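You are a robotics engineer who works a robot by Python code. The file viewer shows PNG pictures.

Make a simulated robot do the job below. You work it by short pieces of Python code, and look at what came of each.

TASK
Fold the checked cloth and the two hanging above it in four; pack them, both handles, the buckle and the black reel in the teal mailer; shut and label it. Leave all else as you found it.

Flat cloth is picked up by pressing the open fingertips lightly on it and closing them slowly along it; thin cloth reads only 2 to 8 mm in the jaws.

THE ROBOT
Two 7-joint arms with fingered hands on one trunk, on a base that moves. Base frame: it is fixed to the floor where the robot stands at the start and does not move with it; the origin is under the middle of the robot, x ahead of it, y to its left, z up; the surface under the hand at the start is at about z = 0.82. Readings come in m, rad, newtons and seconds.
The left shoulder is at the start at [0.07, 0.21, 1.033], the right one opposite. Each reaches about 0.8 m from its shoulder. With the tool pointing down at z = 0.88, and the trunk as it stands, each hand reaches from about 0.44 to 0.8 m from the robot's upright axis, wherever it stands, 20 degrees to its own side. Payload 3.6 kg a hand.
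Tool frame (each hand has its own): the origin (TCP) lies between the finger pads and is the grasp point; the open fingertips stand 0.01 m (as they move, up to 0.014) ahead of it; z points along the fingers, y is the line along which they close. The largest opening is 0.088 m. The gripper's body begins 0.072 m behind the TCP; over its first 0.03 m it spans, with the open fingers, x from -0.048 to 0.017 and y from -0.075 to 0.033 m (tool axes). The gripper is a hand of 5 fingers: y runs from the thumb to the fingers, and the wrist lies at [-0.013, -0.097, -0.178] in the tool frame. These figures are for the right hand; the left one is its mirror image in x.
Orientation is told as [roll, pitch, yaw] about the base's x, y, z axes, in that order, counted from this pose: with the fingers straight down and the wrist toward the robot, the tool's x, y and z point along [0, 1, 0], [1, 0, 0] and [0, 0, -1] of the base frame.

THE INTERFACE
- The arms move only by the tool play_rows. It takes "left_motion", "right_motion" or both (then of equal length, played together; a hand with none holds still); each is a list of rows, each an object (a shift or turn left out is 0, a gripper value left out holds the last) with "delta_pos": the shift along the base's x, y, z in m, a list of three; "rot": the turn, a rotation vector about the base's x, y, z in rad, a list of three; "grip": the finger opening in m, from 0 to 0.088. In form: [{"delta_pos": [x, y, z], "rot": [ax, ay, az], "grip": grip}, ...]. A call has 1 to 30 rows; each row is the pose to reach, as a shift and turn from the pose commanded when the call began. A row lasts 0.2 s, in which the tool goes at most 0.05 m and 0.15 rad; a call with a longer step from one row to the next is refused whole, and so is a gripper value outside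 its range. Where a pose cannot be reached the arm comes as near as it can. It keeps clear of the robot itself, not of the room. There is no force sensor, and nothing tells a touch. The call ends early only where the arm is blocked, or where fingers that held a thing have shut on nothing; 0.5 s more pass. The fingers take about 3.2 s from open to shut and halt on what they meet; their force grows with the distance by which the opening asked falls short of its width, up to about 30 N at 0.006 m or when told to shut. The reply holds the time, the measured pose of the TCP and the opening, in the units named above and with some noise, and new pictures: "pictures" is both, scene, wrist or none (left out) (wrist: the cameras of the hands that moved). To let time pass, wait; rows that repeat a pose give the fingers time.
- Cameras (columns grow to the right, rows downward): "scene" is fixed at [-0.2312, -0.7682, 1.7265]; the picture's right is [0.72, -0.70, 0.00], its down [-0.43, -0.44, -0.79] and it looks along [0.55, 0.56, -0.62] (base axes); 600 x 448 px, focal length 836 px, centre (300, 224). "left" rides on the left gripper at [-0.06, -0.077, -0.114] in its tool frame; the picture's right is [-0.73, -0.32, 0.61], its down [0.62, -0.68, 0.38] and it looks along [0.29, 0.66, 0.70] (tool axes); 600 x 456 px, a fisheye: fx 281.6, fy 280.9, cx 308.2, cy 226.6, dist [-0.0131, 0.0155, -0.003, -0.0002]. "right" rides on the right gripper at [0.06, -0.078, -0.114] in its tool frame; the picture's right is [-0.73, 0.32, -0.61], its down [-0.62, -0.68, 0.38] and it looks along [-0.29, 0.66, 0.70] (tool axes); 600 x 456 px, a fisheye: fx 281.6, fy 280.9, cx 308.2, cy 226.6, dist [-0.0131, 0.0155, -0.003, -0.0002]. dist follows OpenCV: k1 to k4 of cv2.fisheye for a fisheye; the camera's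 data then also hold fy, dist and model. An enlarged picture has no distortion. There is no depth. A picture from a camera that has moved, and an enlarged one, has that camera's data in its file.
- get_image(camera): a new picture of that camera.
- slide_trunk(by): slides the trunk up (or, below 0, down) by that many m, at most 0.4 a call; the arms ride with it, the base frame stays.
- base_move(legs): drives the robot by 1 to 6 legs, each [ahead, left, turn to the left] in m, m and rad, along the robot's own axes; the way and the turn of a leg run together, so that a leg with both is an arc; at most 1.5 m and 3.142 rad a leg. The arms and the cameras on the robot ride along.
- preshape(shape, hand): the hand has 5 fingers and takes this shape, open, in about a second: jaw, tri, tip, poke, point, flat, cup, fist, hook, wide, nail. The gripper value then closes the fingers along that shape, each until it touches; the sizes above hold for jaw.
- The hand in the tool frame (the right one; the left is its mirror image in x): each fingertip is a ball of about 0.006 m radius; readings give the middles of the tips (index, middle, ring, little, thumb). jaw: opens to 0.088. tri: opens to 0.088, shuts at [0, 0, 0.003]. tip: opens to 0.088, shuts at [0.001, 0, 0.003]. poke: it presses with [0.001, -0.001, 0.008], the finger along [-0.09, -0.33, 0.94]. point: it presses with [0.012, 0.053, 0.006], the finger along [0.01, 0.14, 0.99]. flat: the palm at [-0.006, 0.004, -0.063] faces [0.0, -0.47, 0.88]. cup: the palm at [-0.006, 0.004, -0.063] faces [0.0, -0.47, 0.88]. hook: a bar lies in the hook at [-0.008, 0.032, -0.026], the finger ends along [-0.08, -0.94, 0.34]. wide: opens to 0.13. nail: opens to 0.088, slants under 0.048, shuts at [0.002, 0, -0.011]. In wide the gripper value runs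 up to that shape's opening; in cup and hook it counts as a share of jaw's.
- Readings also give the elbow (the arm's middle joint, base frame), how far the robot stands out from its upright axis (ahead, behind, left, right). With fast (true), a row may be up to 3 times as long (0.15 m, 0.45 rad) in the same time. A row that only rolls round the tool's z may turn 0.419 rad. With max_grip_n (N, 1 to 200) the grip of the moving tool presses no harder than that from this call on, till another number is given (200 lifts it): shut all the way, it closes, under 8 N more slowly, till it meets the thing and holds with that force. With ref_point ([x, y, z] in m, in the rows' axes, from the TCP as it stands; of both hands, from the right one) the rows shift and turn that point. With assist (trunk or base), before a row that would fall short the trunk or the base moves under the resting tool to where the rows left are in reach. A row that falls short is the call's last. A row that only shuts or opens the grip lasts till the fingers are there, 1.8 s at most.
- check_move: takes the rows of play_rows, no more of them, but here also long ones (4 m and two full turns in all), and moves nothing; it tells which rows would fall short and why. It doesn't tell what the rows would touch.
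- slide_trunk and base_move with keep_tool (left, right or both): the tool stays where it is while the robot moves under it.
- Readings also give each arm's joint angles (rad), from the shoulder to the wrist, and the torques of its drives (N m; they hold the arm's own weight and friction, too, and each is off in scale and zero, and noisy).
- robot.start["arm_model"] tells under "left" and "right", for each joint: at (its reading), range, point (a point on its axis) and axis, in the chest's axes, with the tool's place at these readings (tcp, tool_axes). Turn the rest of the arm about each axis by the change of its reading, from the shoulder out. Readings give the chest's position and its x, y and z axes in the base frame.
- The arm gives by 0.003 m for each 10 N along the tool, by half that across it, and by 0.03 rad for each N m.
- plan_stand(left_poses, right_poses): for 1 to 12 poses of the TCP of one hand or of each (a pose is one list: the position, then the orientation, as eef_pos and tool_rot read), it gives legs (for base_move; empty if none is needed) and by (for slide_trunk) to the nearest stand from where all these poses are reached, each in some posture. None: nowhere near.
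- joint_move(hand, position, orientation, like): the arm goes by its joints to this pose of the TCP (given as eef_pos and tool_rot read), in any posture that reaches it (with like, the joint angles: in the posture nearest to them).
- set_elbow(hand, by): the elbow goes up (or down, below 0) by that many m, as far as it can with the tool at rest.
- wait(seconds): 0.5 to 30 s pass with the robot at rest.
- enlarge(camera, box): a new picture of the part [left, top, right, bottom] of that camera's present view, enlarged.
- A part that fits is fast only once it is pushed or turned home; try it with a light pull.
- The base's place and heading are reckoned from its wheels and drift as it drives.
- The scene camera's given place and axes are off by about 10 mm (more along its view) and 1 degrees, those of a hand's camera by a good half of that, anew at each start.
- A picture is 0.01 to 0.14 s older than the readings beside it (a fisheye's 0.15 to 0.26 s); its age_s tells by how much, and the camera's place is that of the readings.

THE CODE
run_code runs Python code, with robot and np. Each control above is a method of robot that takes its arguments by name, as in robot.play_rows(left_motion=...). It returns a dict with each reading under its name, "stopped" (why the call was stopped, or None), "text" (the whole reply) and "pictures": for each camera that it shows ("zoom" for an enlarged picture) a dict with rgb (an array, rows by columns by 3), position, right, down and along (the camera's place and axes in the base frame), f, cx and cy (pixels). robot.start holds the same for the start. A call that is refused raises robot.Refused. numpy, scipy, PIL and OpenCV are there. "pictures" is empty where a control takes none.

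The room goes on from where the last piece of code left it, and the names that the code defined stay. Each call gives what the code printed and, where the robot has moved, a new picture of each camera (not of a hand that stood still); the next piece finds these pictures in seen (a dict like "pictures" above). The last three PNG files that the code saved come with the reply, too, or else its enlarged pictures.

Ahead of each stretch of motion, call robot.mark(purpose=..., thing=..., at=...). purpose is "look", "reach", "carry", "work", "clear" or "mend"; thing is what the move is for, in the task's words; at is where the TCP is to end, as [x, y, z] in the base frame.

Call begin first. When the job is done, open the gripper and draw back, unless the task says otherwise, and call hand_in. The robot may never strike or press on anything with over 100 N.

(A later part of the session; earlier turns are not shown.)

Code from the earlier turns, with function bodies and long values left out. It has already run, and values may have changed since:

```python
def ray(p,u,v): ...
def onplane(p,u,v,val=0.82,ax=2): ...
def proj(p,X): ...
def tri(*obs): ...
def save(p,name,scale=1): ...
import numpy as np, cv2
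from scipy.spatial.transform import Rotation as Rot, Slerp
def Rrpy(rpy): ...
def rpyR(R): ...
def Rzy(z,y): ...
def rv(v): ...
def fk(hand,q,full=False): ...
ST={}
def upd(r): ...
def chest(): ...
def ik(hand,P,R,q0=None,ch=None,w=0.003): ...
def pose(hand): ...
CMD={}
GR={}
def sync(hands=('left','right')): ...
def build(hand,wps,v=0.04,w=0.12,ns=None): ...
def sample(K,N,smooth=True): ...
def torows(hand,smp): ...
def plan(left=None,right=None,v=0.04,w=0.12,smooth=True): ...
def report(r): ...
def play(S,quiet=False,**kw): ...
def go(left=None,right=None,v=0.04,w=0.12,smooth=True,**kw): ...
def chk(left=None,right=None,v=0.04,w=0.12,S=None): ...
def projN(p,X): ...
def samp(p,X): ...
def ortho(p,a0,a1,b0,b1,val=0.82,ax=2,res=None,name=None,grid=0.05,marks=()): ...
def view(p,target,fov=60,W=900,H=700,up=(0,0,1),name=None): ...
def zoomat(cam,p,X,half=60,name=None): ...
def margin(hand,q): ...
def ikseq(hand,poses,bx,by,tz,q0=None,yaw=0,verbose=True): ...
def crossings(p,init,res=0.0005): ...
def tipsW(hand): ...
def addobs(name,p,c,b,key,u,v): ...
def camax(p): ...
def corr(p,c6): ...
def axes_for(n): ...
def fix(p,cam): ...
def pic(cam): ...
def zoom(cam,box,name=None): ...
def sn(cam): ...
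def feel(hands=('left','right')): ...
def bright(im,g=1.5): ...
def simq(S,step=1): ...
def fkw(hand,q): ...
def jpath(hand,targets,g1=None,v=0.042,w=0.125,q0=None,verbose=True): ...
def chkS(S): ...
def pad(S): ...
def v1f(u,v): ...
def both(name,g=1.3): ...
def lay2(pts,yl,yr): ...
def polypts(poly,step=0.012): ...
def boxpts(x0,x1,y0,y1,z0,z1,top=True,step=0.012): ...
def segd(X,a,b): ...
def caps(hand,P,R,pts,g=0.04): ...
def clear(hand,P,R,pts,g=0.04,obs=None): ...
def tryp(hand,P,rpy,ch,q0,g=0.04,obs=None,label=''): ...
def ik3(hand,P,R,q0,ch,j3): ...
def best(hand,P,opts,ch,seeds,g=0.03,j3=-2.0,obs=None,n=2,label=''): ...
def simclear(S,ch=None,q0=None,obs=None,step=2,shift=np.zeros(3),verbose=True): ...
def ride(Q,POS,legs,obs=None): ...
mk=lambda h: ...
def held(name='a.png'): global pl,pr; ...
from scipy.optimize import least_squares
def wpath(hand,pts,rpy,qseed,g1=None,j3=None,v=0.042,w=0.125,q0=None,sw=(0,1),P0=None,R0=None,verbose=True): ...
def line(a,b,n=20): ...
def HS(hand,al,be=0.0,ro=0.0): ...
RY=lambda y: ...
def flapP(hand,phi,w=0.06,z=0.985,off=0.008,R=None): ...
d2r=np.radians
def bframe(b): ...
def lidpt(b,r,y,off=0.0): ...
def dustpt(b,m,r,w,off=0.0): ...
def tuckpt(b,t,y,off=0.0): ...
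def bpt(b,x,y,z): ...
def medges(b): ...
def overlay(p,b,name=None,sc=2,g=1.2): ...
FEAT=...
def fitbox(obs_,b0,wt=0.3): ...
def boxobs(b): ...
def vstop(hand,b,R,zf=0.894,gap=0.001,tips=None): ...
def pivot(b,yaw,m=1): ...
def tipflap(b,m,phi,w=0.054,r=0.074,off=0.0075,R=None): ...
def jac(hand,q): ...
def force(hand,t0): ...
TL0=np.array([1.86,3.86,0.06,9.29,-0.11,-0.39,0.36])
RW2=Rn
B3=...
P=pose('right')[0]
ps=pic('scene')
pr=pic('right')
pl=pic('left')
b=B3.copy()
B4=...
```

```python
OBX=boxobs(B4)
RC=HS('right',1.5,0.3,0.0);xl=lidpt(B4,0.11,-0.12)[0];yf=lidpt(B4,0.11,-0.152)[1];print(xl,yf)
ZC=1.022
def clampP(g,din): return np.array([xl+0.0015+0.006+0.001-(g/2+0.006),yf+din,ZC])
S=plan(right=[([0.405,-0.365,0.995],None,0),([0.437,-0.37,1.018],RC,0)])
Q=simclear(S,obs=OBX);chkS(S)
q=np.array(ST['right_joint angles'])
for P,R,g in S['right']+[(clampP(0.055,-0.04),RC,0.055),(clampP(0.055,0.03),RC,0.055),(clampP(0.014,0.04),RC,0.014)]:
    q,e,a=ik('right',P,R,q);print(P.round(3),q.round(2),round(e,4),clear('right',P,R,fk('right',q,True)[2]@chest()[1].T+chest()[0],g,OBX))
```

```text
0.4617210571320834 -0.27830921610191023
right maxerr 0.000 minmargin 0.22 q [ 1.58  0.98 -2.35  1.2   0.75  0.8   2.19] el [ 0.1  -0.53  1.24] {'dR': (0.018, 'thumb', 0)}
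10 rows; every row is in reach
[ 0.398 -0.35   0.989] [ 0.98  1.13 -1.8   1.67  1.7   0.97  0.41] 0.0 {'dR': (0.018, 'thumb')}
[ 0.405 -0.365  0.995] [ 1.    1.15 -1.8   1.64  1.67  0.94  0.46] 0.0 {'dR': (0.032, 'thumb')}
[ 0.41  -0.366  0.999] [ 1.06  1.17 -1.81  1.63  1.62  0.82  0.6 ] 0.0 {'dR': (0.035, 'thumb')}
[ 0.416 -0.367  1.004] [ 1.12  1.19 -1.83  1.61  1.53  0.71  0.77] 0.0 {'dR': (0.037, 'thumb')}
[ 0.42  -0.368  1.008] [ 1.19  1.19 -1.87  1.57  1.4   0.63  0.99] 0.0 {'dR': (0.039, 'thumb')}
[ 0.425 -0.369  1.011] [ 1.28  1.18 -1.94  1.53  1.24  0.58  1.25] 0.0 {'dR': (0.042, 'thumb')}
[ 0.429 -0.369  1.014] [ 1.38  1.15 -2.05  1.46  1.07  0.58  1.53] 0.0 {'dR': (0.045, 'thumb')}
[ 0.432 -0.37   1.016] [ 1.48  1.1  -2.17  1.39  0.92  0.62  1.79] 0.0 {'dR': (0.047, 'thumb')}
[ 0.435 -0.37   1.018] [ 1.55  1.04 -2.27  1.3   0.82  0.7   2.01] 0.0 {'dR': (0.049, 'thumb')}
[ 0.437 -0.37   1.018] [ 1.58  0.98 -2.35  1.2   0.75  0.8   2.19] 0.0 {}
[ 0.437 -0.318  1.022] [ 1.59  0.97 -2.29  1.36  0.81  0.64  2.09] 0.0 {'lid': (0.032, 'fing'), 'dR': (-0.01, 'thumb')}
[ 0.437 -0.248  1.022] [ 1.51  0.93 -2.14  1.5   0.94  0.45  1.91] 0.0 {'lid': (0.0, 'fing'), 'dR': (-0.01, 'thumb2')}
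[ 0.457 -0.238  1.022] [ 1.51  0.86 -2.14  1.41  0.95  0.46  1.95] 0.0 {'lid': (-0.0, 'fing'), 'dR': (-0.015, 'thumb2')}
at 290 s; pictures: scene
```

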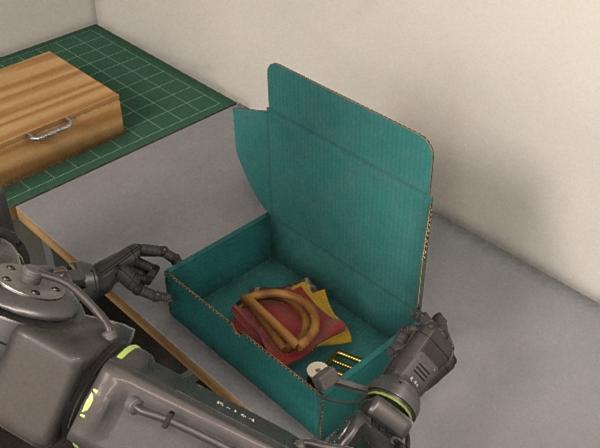

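```python
robot.mark(purpose='reach',thing='teal mailer',at=[0.44,-0.358,1.02])
S=plan(right=[([0.408,-0.355,0.997],None,0),([0.44,-0.358,1.02],RC,0)]);play(S)
r=robot.preshape(shape='jaw',hand='right');upd(r);GR['right']=0.085
robot.mark(purpose='work',thing='teal mailer',at=list(clampP(0.055,0.03)))
dx=np.array([0.004,0,0])
S=plan(right=[(clampP(0.055,-0.05)+dx,RC,0.055,6),(clampP(0.055,0.028)+dx,RC,0.055,6)])
S['right']=[(P,R,0.055) for P,R,g in S['right']]
play(S);feel();ps=pic('scene');pr=pic('right');pl=pic('left');zoom('scene',[350,170,490,330],'a.png');zoomat('left',pl,pose('right')[0],50,'b.png')
b=B4.copy();b[4]=d2r(122);overlay(pr,b,'c.png');
```

```text
t=292.2 stopped=None
 left p=[0.2696 0.0351 0.8845] rpy=[-1.103 -0.251  0.576] w=0.0416 err=[-0.0001  0.0002  0.0002] q=[-0.43  0.33 -0.32  2.    2.28  0.22 -1.02]
 right p=[ 0.4393 -0.3581  1.0196] rpy=[ 1.269 -0.002 -0.068] w=0.0000 err=[-0.0007 -0.0001 -0.0004] q=[ 1.53  1.   -2.23  1.25  0.65  0.73  2.22]
t=296.3 stopped=None
 left p=[0.2687 0.0371 0.8851] rpy=[-1.103 -0.253  0.581] w=0.0420 err=[-0.001   0.0022  0.0008] q=[-0.44  0.33 -0.31  2.    2.27  0.22 -1.02]
 right p=[ 0.4417 -0.2527  1.0221] rpy=[ 1.269 -0.002 -0.077] w=0.0606 err=[ 0.001  -0.0024  0.0001] q=[ 1.4   0.96 -1.96  1.48  0.74  0.39  2.04]
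left cmd [0.2697 0.0349 0.8843] err [-0.001   0.0022  0.0008] w 0.042 tq [1.74, 2.28, -1.52, 9.61, -0.23, -1.05, 0.33]
    tips [[-0.0073, 0.0273, 0.0042], [0.0071, 0.0266, 0.004], [-0.0005, -0.0282, 0.0021]] lowest [0.8904 0.8779 0.8796 0.8733 0.8716]
right cmd [ 0.4407 -0.2503  1.022 ] err [ 0.001  -0.0024  0.0001] w 0.0606 tq [11.61, -2.47, 6.23, 3.58, -0.19, 1.16, -0.06]
    tips [[0.0052, 0.0423, 0.0022], [-0.0088, 0.0339, 0.0031], [-0.0001, -0.0372, 0.0019]] lowest [1.0205 1.0068 0.9951 0.9858 1.0154]
at 296 s; pictures: scene, right, a.png, b.png, c.png
```

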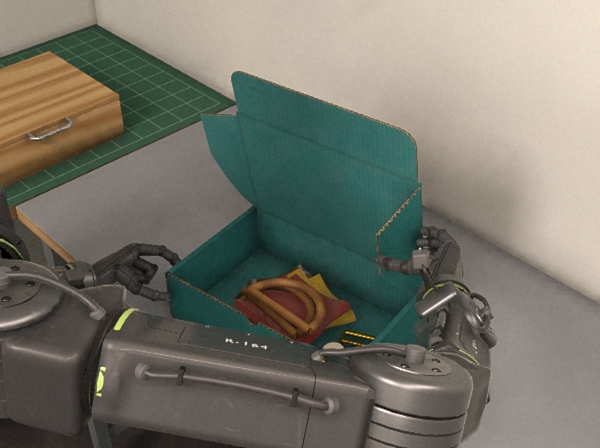

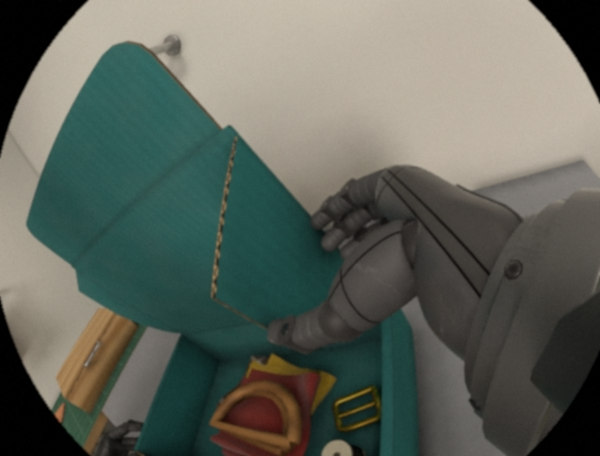

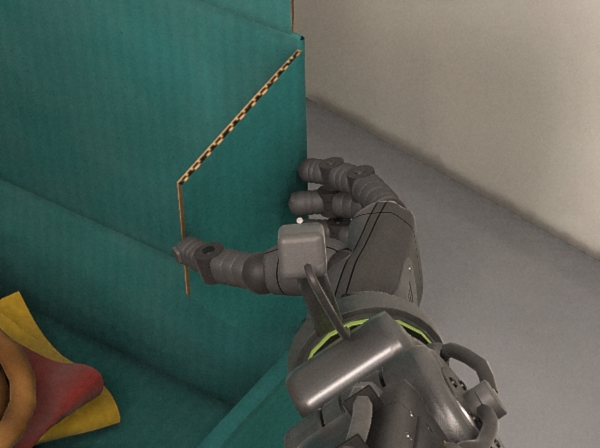

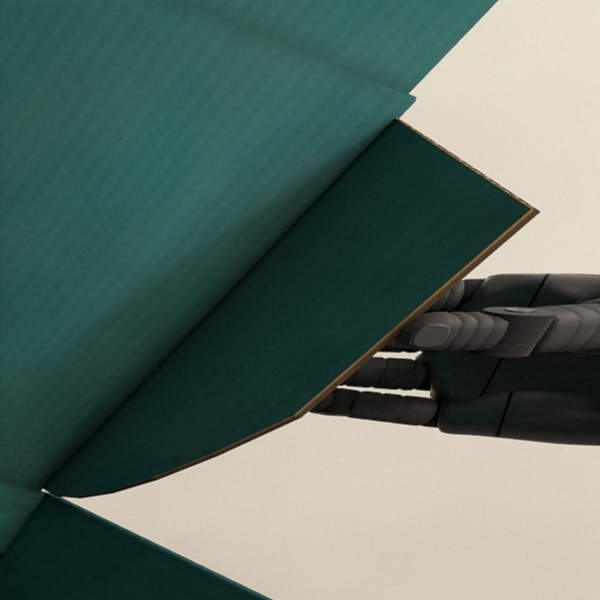

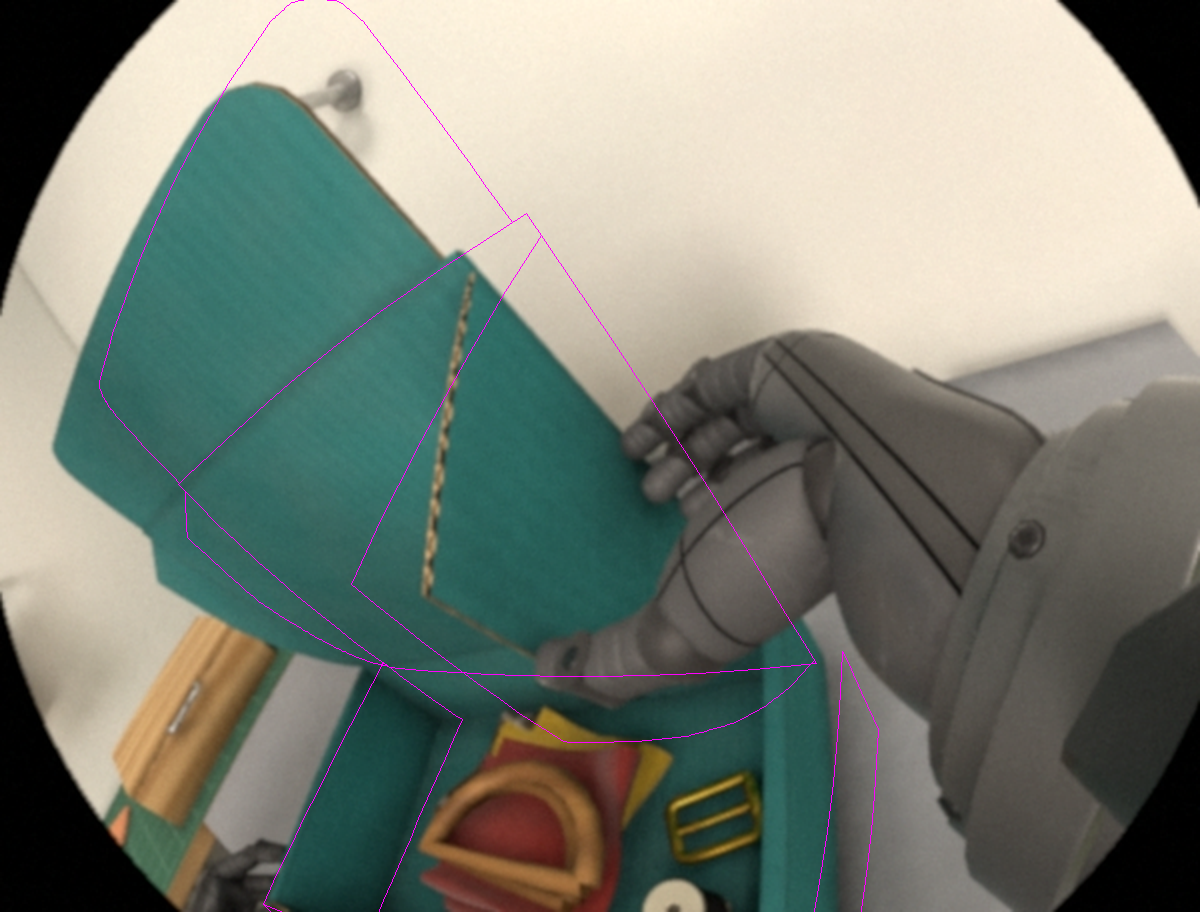

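```python
def bframe(b):
    R=rv(np.array([0,0,b[2]]));o=np.array([b[0],b[1],0.0])
    if len(b)>7:
        Rt=R@rv(np.array([b[7],b[8],0]));c=np.array([0,0,0.82]);return o+c+[0,0,b[9]]-Rt@c,Rt
    return o,R
def fitbox(obs_,b0,wt=0.3):
    n=len(b0)
    def res(b):
        out=[]
        for p,k,u,v in obs_:
            d=ray(p,u,v);X=FEAT[k](b)-np.array(p['position']);d=d/np.linalg.norm(d);out+=list((X-d*(X@d))*1000*(0.5 if np.linalg.norm(X)>0.8 else 1))
        return out+list((b-b0)*wt)
    s=least_squares(res,b0);r=np.array(s.fun[:-n]).reshape(-1,3)
    print('box',s.x[:2].round(4),'yaw %.1f lid %.1f dustR %.1f dustL %.1f tuck %.1f'%tuple(np.degrees(s.x[2:7])),('roll %.1f pitch %.1f dz %.3f'%(np.degrees(s.x[7]),np.degrees(s.x[8]),s.x[9]) if n>7 else ''),[(o[1],round(float(np.linalg.norm(x)),1)) for o,x in zip(obs_,r)]);return s.x
save(pl,'a.png',2);save(ps,'b.png',2)
B5=fitbox([(ps,'FLt',166,272),(ps,'FLb',171,315),(ps,'LR',421,183),(ps,'LL',235,115),(ps,'DR',377,235),(ps,'DR2',378,275),(ps,'DL',201,114),(ps,'TL',233,73),
 (pr,'DR',213,298),(pr,'LR',230,126),(pr,'LL',75,268),(pr,'BLt',182,334)],np.r_[B4,0,0,0])
print('force by left',force('left',TL0));print([k+str(FEAT[k](B5).round(3)) for k in ('FLb','FRb','BRb','BLb')]);print(tipsW('right').round(3))
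overlay(pl,B5,'c.png');
```

```text
box [ 0.4846 -0.0965] yaw 9.3 lid 11.4 dustR 102.8 dustL 0.6 tuck 0.8 roll -1.2 pitch 0.8 dz -0.001 [('FLt', 1.3), ('FLb', 1.5), ('LR', 0.8), ('LL', 2.7), ('DR', 0.7), ('DR2', 0.9), ('DL', 0.1), ('TL', 0.1), ('DR', 1.1), ('LR', 1.2), ('LL', 1.9), ('BLt', 1.6)]
force by left [ 0.5 -4.  -0.1]
['FLb[0.256 0.032 0.819]', 'FRb[ 0.309 -0.291  0.826]', 'BRb[ 0.515 -0.257  0.823]', 'BLb[0.462 0.065 0.816]']
[[ 0.484 -0.252  1.026]
 [ 0.476 -0.255  1.013]
 [ 0.474 -0.261  1.001]
 [ 0.474 -0.276  0.992]
 [ 0.405 -0.248  1.021]]
at 296 s; pictures: a.png, b.png, c.png
```

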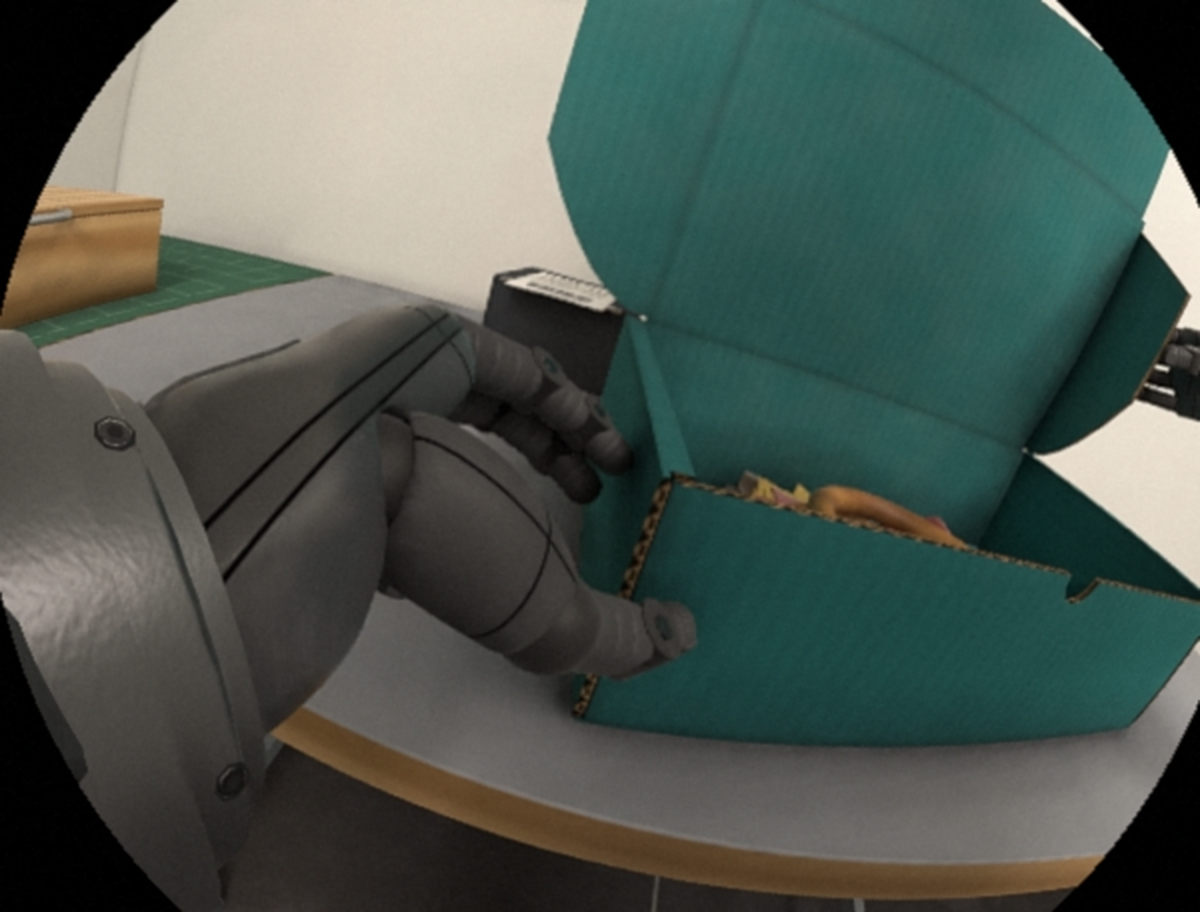

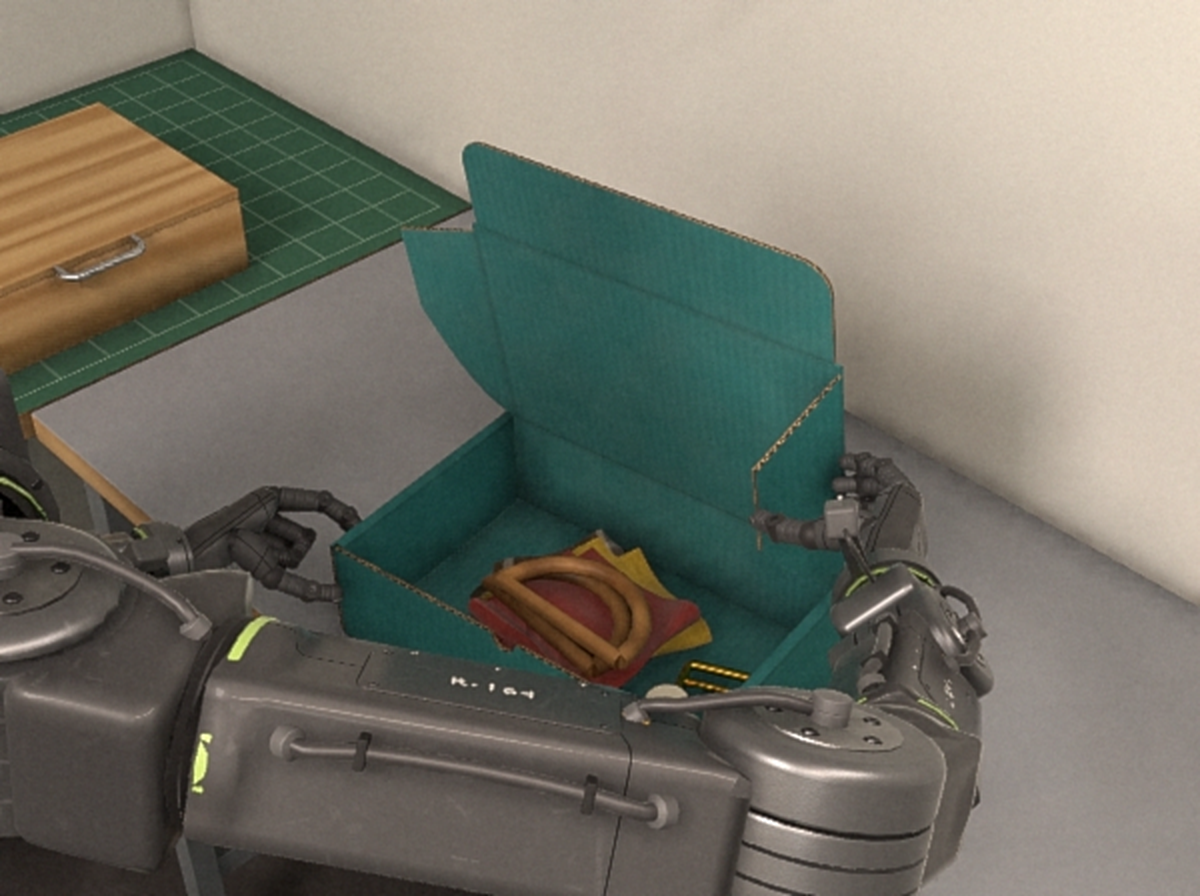

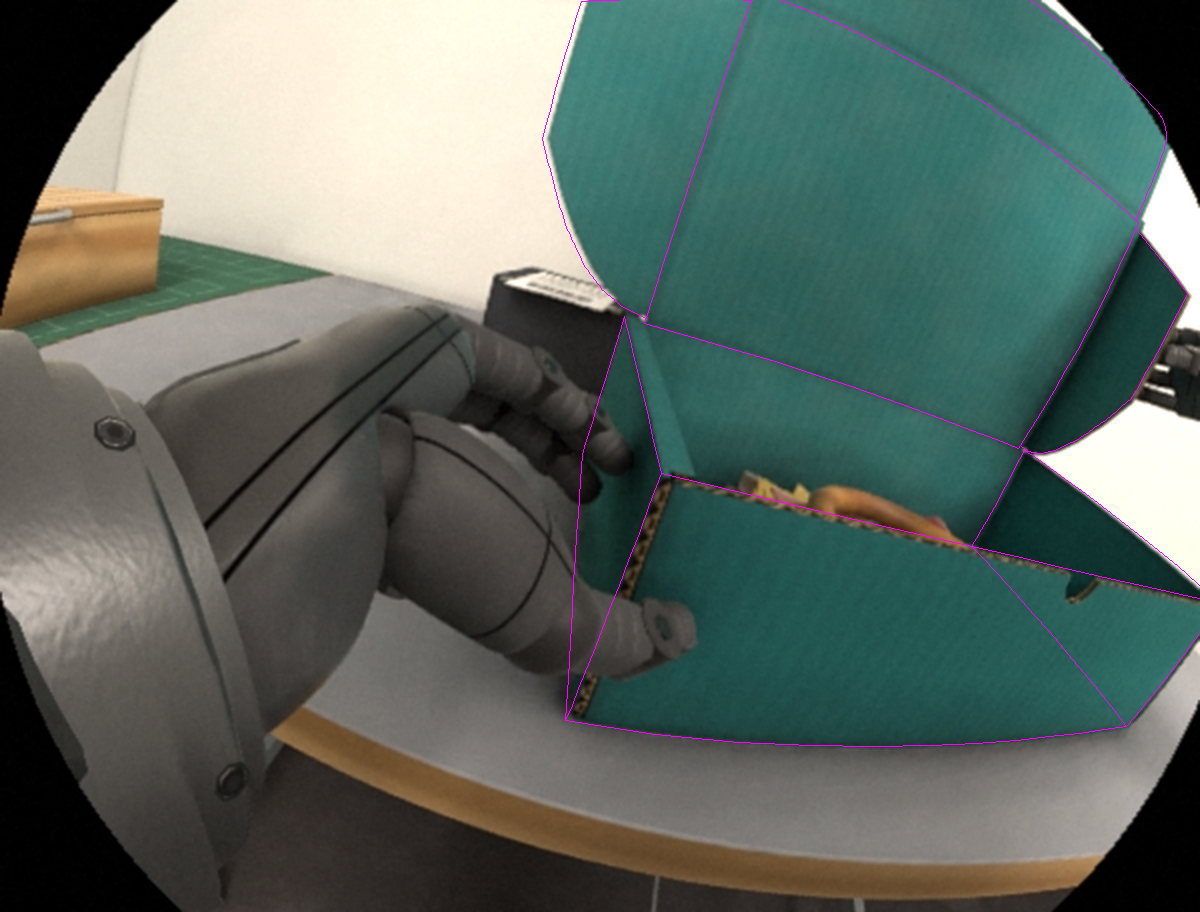

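```python
RC2=HS('right',1.68,0.3,0.0)
S=plan(right=[([0.447,-0.29,1.022],None,0.065,3),([0.478,-0.325,1.02],RC2,0.075,4)])
if chkS(S):
    robot.mark(purpose='mend',thing='teal mailer',at=[0.478,-0.325,1.02])
    play(S);feel();ps=pic('scene');pr=pic('right');pl=pic('left')
    b=B5[:7].copy();b[3]=d2r(2);b[4]=d2r(60);overlay(ps,b,'a.png');overlay(pr,b,'b.png');overlay(pl,b,'c.png')
```

```text
7 rows; every row is in reach
t=298.4 stopped=None
 left p=[0.2692 0.035  0.8849] rpy=[-1.103 -0.251  0.574] w=0.0416 err=[-0.0005  0.0001  0.0006] q=[-0.43  0.33 -0.32  2.    2.28  0.22 -1.02]
 right p=[ 0.4782 -0.3254  1.0198] rpy=[1.272 0.    0.11 ] w=0.0750 err=[ 0.0002 -0.0004 -0.0002] q=[ 1.43  0.74 -2.17  0.83  0.52  1.    2.42]
left cmd [0.2697 0.0349 0.8843] err [-0.0005  0.0001  0.0006] w 0.0416 tq [0.89, 3.51, 0.5, 9.45, -0.21, -0.49, 0.44]
    tips [[-0.008, 0.0267, 0.0032], [0.0071, 0.0266, 0.004], [-0.0005, -0.0282, 0.0021]] lowest [0.8911 0.8776 0.8794 0.8731 0.8714]
right cmd [ 0.478 -0.325  1.02 ] err [ 0.0002 -0.0004 -0.0002] w 0.075 tq [14.62, 0.65, 4.04, -1.48, 0.5, 0.39, 0.01]
    tips [[0.0052, 0.0432, 0.0032], [-0.0089, 0.0428, 0.0032], [0.0003, -0.0442, 0.002]] lowest [1.0178 1.0044 0.9917 0.9827 1.0135]
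at 298 s; pictures: scene, right, a.png, b.png, c.png
```

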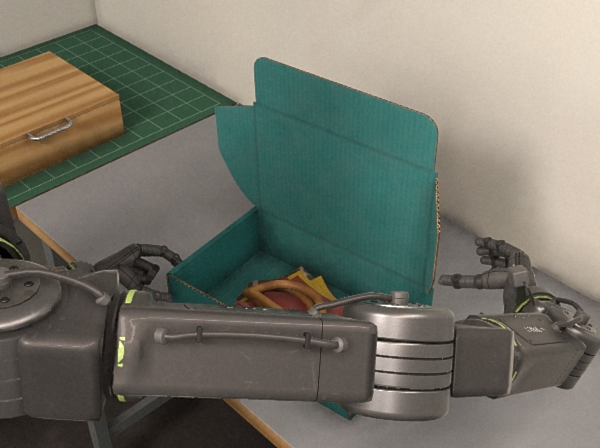

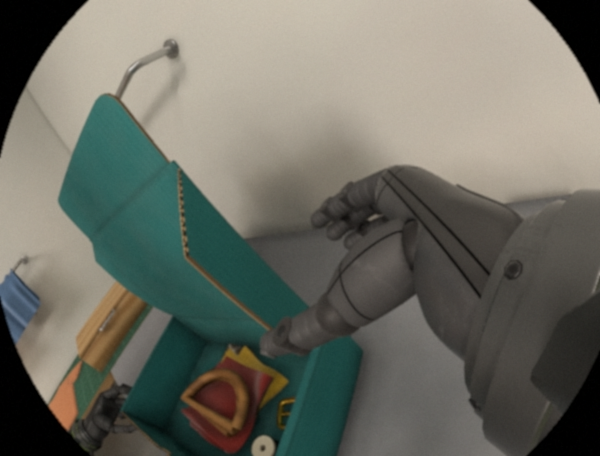

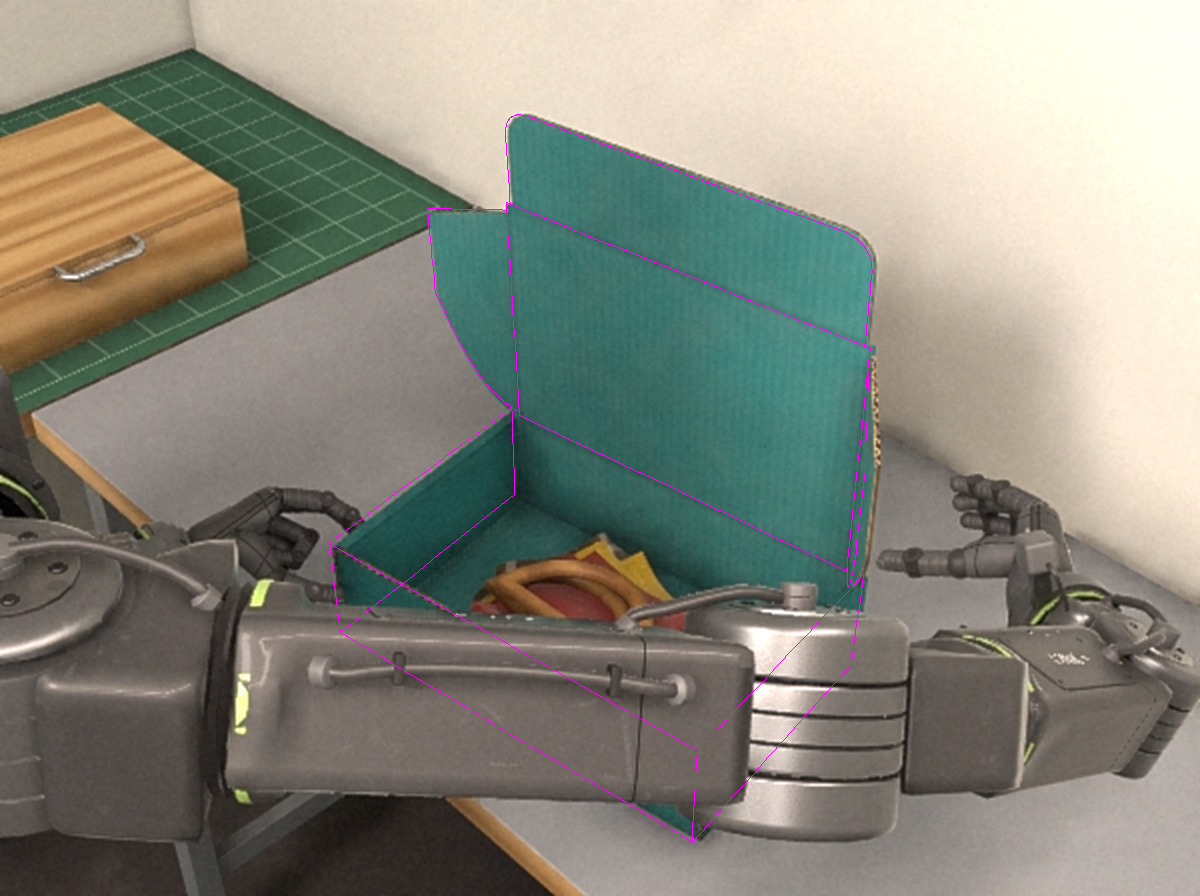

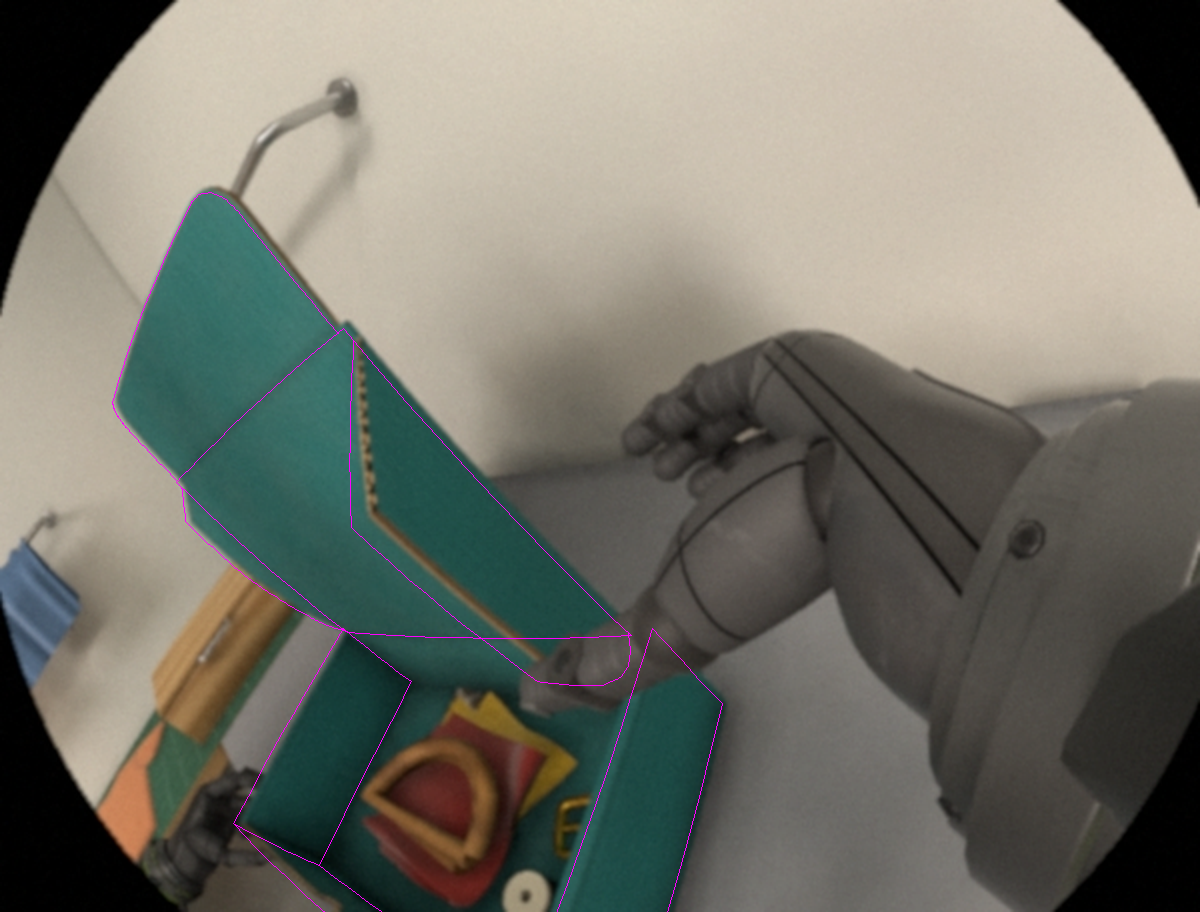

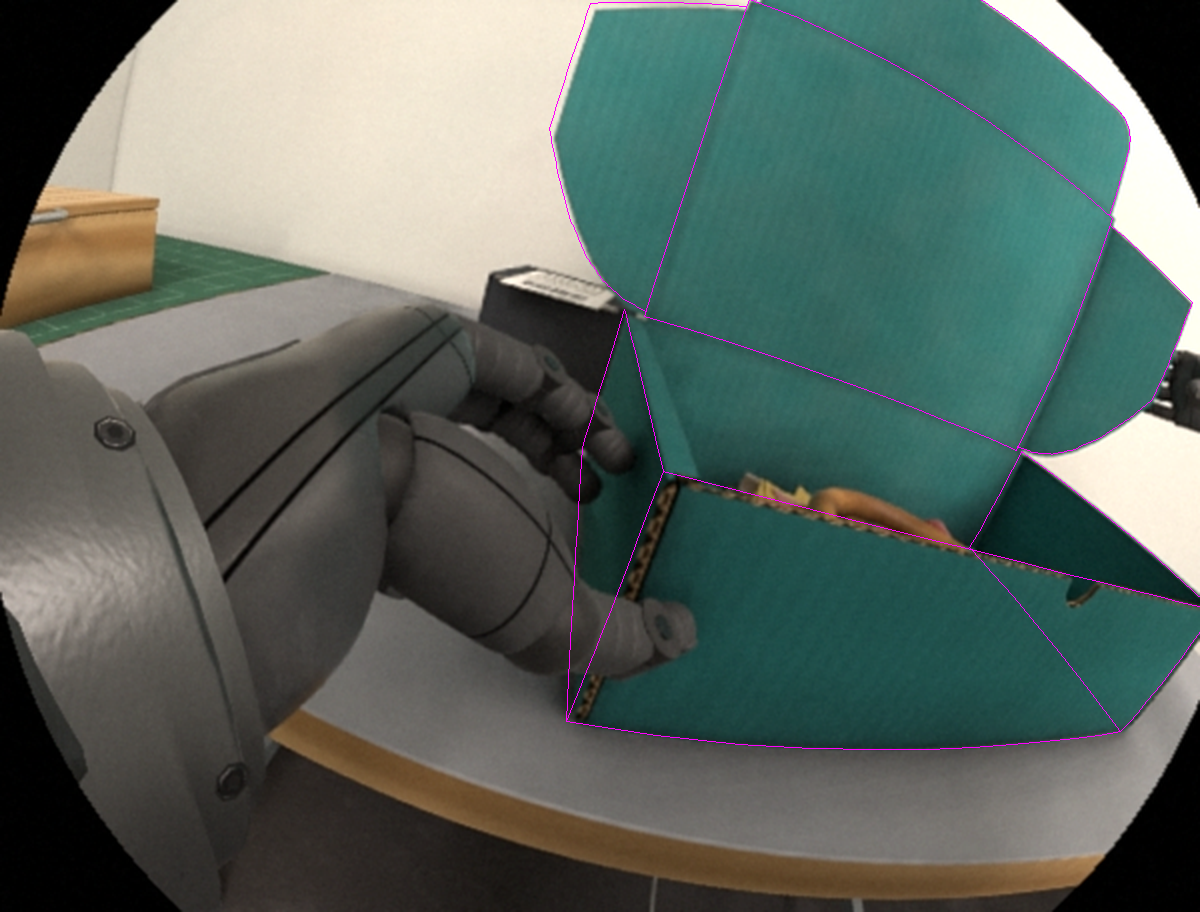

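```python
B6=fitbox([(ps,'FLt',167,273),(ps,'LR',437,173),(ps,'LL',255,101),(ps,'DR',438,234),(ps,'DL',215,105),(ps,'FRb',348,419),
 (pr,'DR',187,256),(pr,'LR',174,161),(pr,'BRb',362,351),(pr,'BLt',172,317),(pl,'DR',595,150),(pl,'LR',556,108),(pl,'BRt',511,227),(pl,'DL',297,5),(pl,'BLt',312,157)],B5[:7])
W=[]
for a,yw,ld in ((48,9.3,1.5),(62,9,2),(76,7.5,4),(90,6,6),(104,4.5,8),(116,3.5,8),(126,3,7)):
    b=pivot(B6,d2r(yw));b[3]=d2r(ld);b[4]=d2r(a);Rn=HS('right',1.57+d2r(yw)-0.03,0.28,0.0)
    th_=dustpt(b,-1,0.10,0.058,0.0075);P=th_-Rn@np.array([0,-0.0442,0.002]);f=P+Rn@np.array([-0.009,0.043,0.003])
    o,Rz=bframe(b);fb=Rz.T@(f-lidpt(b,0.09,-0.152));q,e,_=ik('right',P,Rn,np.array(ST['right_joint angles']))
    W.append((P,Rn,0.075,2));print(a,P.round(3),'finger from fold',fb.round(3),q.round(2),round(e,4))
```

```text
box [ 0.4833 -0.0979] yaw 9.9 lid 1.3 dustR 57.3 dustL -4.5 tuck 0.8  [('FLt', 1.8), ('LR', 0.4), ('LL', 1.3), ('DR', 0.5), ('DL', 1.9), ('FRb', 2.1), ('DR', 1.7), ('LR', 0.7), ('BRb', 0.6), ('BLt', 2.4), ('DR', 1.7), ('LR', 2.3), ('BRt', 1.8), ('DL', 2.0), ('BLt', 2.4)]
48 [ 0.518 -0.297  1.011] finger from fold [ 0.049 -0.049  0.   ] [ 1.25  0.41 -2.15  0.22  0.55  1.22  2.59] 0.0025
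62 [ 0.504 -0.29   1.01 ] finger from fold [ 0.039 -0.038 -0.001] [ 1.34  0.55 -2.15  0.56  0.55  1.07  2.49] 0.0001
76 [ 0.484 -0.285  1.008] finger from fold [ 0.032 -0.026 -0.003] [ 1.39  0.69 -2.14  0.86  0.56  0.91  2.38] 0.0
90 [ 0.467 -0.278  1.005] finger from fold [ 0.028 -0.012 -0.005] [ 1.41  0.77 -2.12  1.04  0.58  0.8   2.31] 0.0
104 [ 0.455 -0.269  1.002] finger from fold [ 0.028  0.003 -0.007] [ 1.4   0.83 -2.09  1.17  0.61  0.7   2.24] 0.0
116 [ 0.451 -0.261  1.003] finger from fold [ 0.031  0.014 -0.007] [ 1.4   0.84 -2.06  1.23  0.63  0.65  2.2 ] 0.0
126 [ 0.454 -0.253  1.005] finger from fold [ 0.035  0.024 -0.005] [ 1.39  0.84 -2.04  1.25  0.64  0.61  2.19] 0.0
at 298 s; pictures: none, as the robot has not moved
```

```python
W=[]
for a,yw,ld,n in ((52,9.9,1.5,4),(64,9.4,2,2),(76,7.8,4,2),(90,6,6,2),(104,4.3,8,2),(116,3,8,2),(128,2.3,7,2)):
    b=pivot(B6,d2r(yw));b[3]=d2r(ld);b[4]=d2r(a);Rn=HS('right',1.57+d2r(yw)-(0.1 if a<70 else 0.03),0.28,0.0)
    th_=dustpt(b,-1,0.10,0.06,0.0075);P=th_-Rn@np.array([0,-0.0415,0.002]);W.append((P,Rn,0.07,n))
S=plan(right=W);S['right']=[(P,R,0.07) for P,R,g in S['right']]
if chkS(S):
    robot.mark(purpose='work',thing='teal mailer',at=list(P))
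    play(S);feel();ps=pic('scene');pr=pic('right');pl=pic('left');print(force('left',TL0))
    overlay(ps,b,'a.png');overlay(pr,b,'b.png');overlay(pl,b,'c.png')
```

```text
16 rows; every row is in reach
t=302.2 stopped=None
 left p=[0.2689 0.0367 0.8852] rpy=[-1.103 -0.253  0.579] w=0.0420 err=[-0.0008  0.0018  0.0009] q=[-0.44  0.33 -0.31  2.01  2.28  0.22 -1.02]
 right p=[ 0.4479 -0.2545  1.0042] rpy=[1.288 0.003 0.004] w=0.0724 err=[ 0.0006 -0.0023 -0.0003] q=[ 1.41  0.87 -2.06  1.32  0.69  0.57  2.14]
left cmd [0.2697 0.0349 0.8843] err [-0.0008  0.0018  0.0009] w 0.042 tq [1.68, 1.93, -0.63, 9.51, -0.17, -0.99, 0.4]
    tips [[-0.0073, 0.0269, 0.0037], [0.0071, 0.0266, 0.004], [-0.0005, -0.0282, 0.0021]] lowest [0.8906 0.878  0.8797 0.8734 0.8717]
right cmd [ 0.4473 -0.2522  1.0045] err [ 0.0006 -0.0023 -0.0003] w 0.0724 tq [12.71, -2.03, 5.92, 2.74, -0.12, 1.22, -0.08]
    tips [[0.0046, 0.0443, 0.0028], [-0.0093, 0.0415, 0.0033], [0.0, -0.041, 0.0033]] lowest [1.0017 0.9882 0.9756 0.9671 0.9974]
[ 0.3 -3.   0.5]
at 303 s; pictures: scene, right, a.png, b.png, c.png
```

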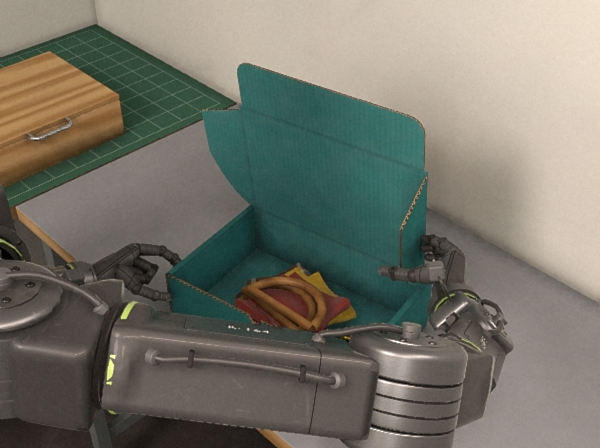

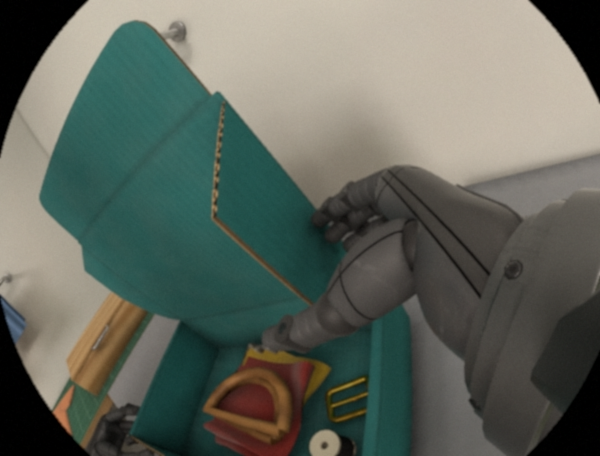

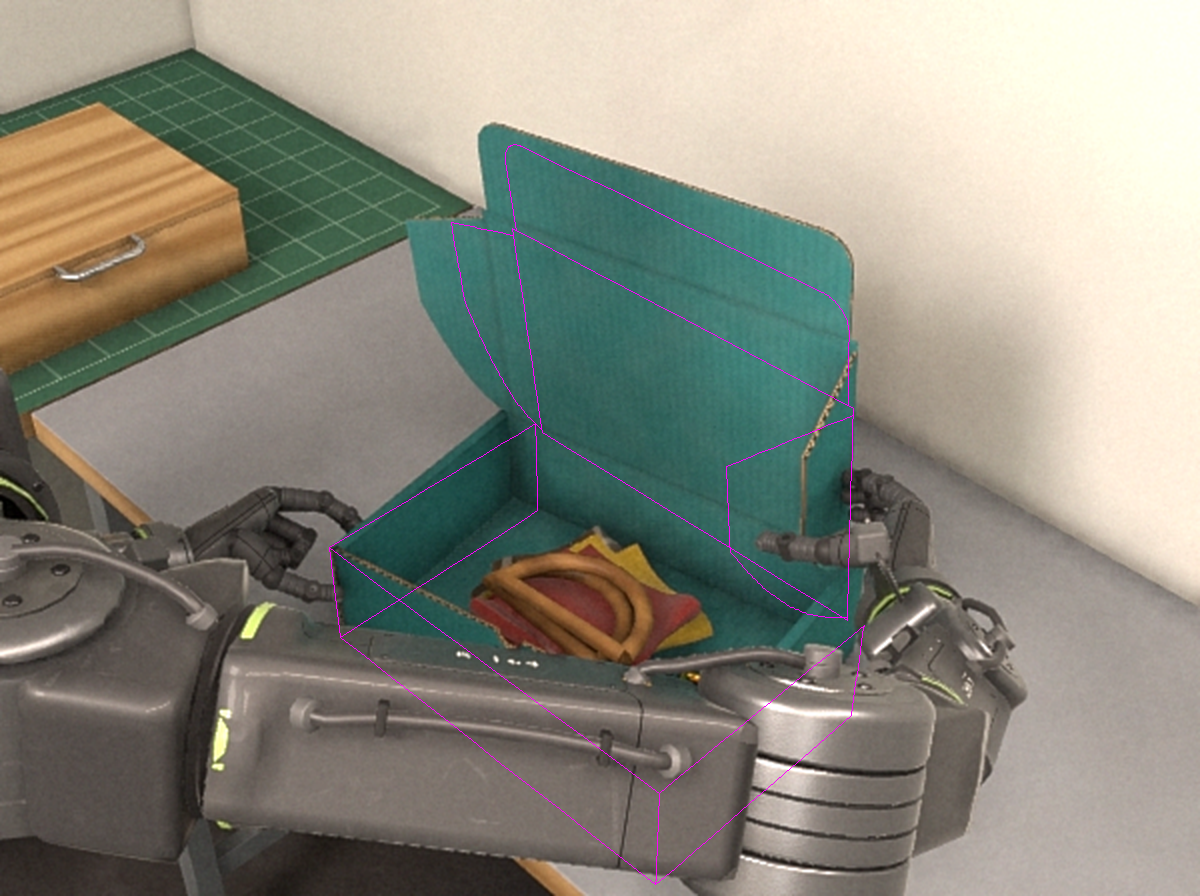

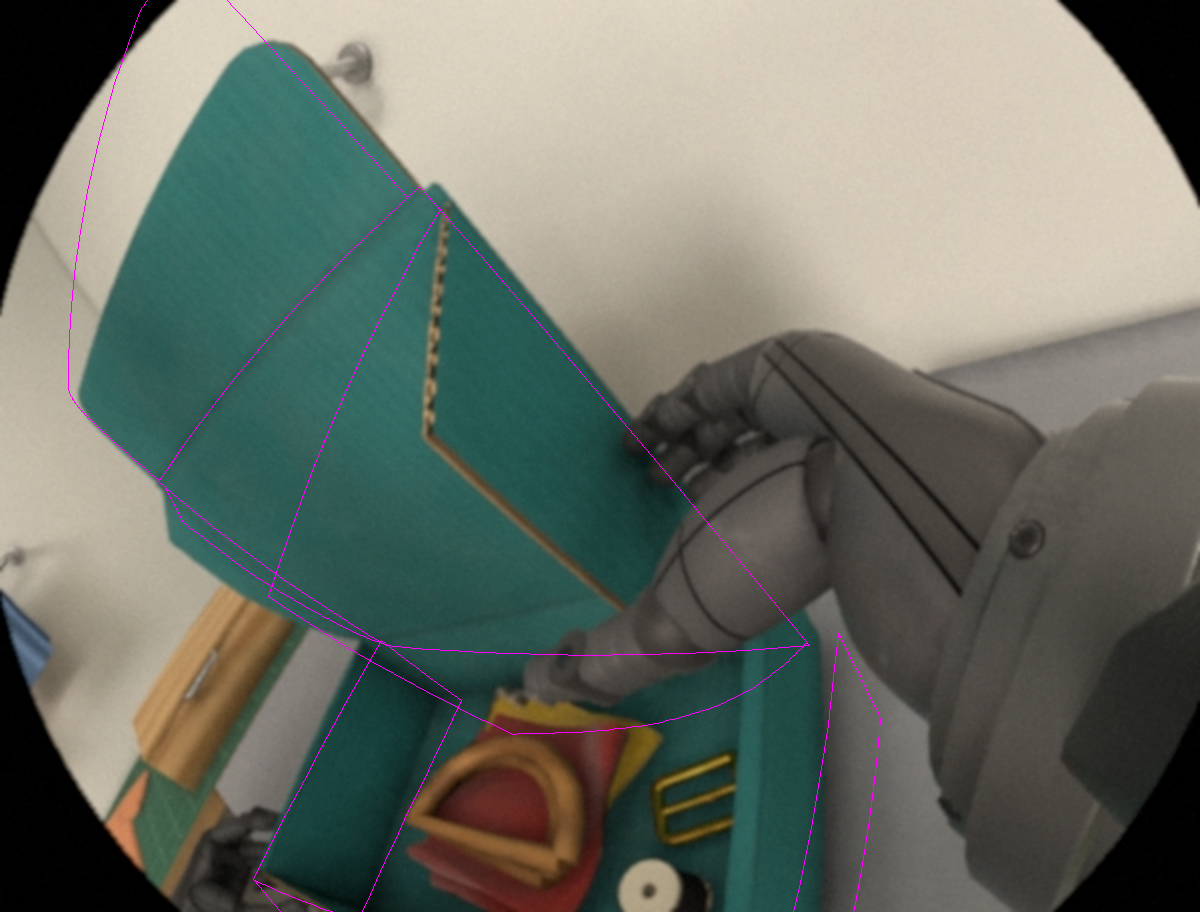

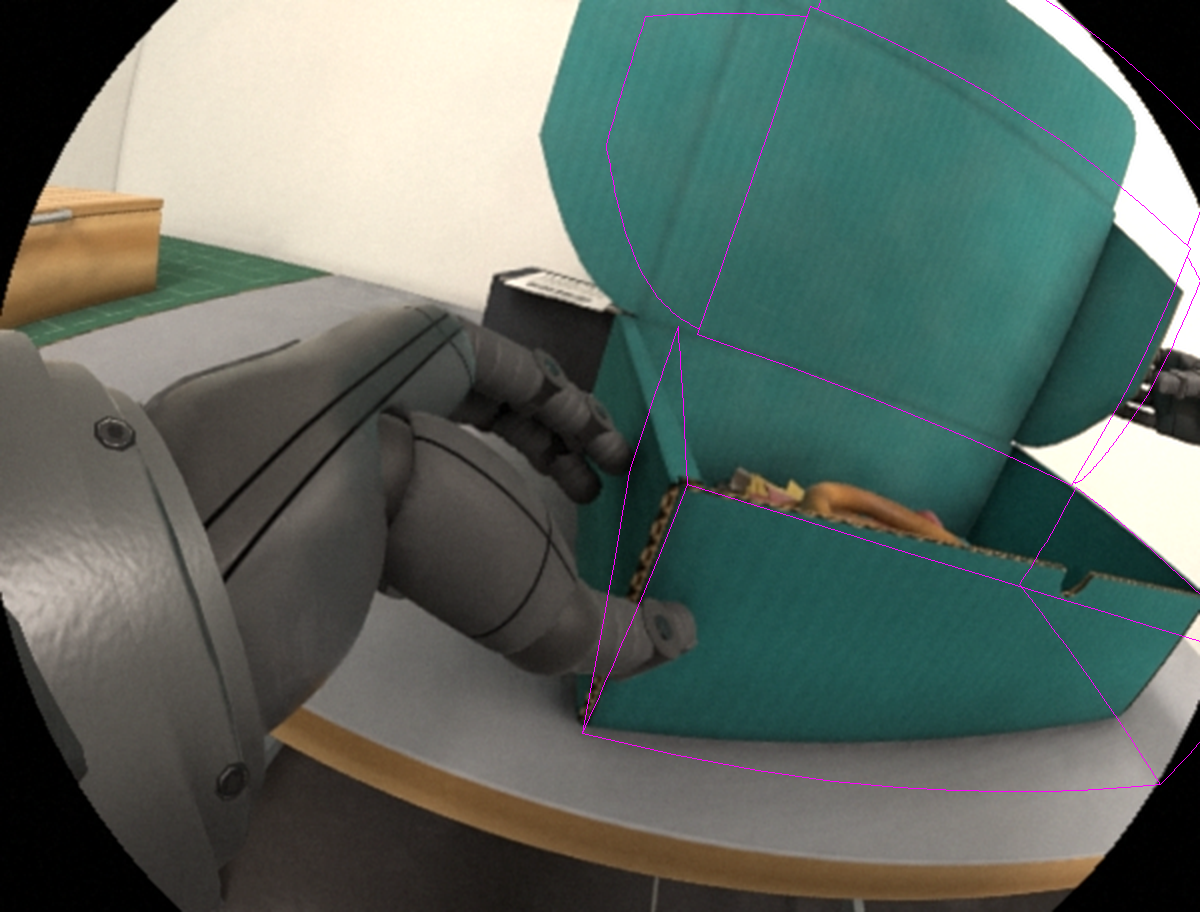

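```python
RS=HS('right',1.1,0.4,0.6)
S=plan(right=[([0.452,-0.30,1.003],None,0.07,3),([0.445,-0.365,0.985],rv(0.45*Rot.from_matrix(RS@CMD['right'][1].T).as_rotvec())@CMD['right'][1],0.07,3),([0.375,-0.385,0.945],RS,0.06,4)])
b=B6.copy();b[2]=d2r(11);simclear(S,obs=boxobs(pivot(B6,d2r(11))))
if chkS(S):
    robot.mark(purpose='mend',thing='teal mailer',at=[0.375,-0.385,0.945])
    play(S);feel();ps=pic('scene');pr=pic('right');pl=pic('left')
    b=pivot(B6,d2r(11));b[5]=0;overlay(ps,b,'a.png');overlay(pr,b,'b.png');overlay(pl,b,'c.png')
```

```text
right maxerr 0.000 minmargin 0.44 q [ 0.95  1.16 -1.78  1.4   1.06  0.84  1.11] el [ 0.03 -0.55  1.17] {'lid': (0.02, 'fing', 0), 'dR': (-0.004, 'fing', 0)}
10 rows; every row is in reach
t=305.4 stopped=None
 left p=[0.2697 0.0351 0.8846] rpy=[-1.101 -0.251  0.574] w=0.0420 err=[-0.      0.0002  0.0003] q=[-0.43  0.33 -0.32  2.    2.28  0.22 -1.02]
 right p=[ 0.3751 -0.3852  0.9445] rpy=[ 1.093 -0.545 -0.209] w=0.0604 err=[ 0.0001 -0.0002 -0.0005] q=[ 0.92  1.17 -1.74  1.4   1.04  0.82  1.11]
left cmd [0.2697 0.0349 0.8843] err [-0.      0.0002  0.0003] w 0.042 tq [0.92, 2.89, 0.37, 9.46, -0.25, -0.56, 0.44]
    tips [[-0.0071, 0.0269, 0.0026], [0.0071, 0.0266, 0.004], [-0.0005, -0.0282, 0.0021]] lowest [0.8903 0.8773 0.8792 0.8729 0.8711]
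right cmd [ 0.375 -0.385  0.945] err [ 0.0001 -0.0002 -0.0005] w 0.0604 tq [9.3, 6.09, 4.83, 1.09, 0.07, 0.73, 0.09]
    tips [[0.0049, 0.0358, 0.0027], [-0.009, 0.0361, 0.0031], [0.0008, -0.0364, 0.0028]] lowest [0.9597 0.9492 0.9393 0.9355 0.9191]
at 305 s; pictures: scene, right, a.png, b.png, c.png
```

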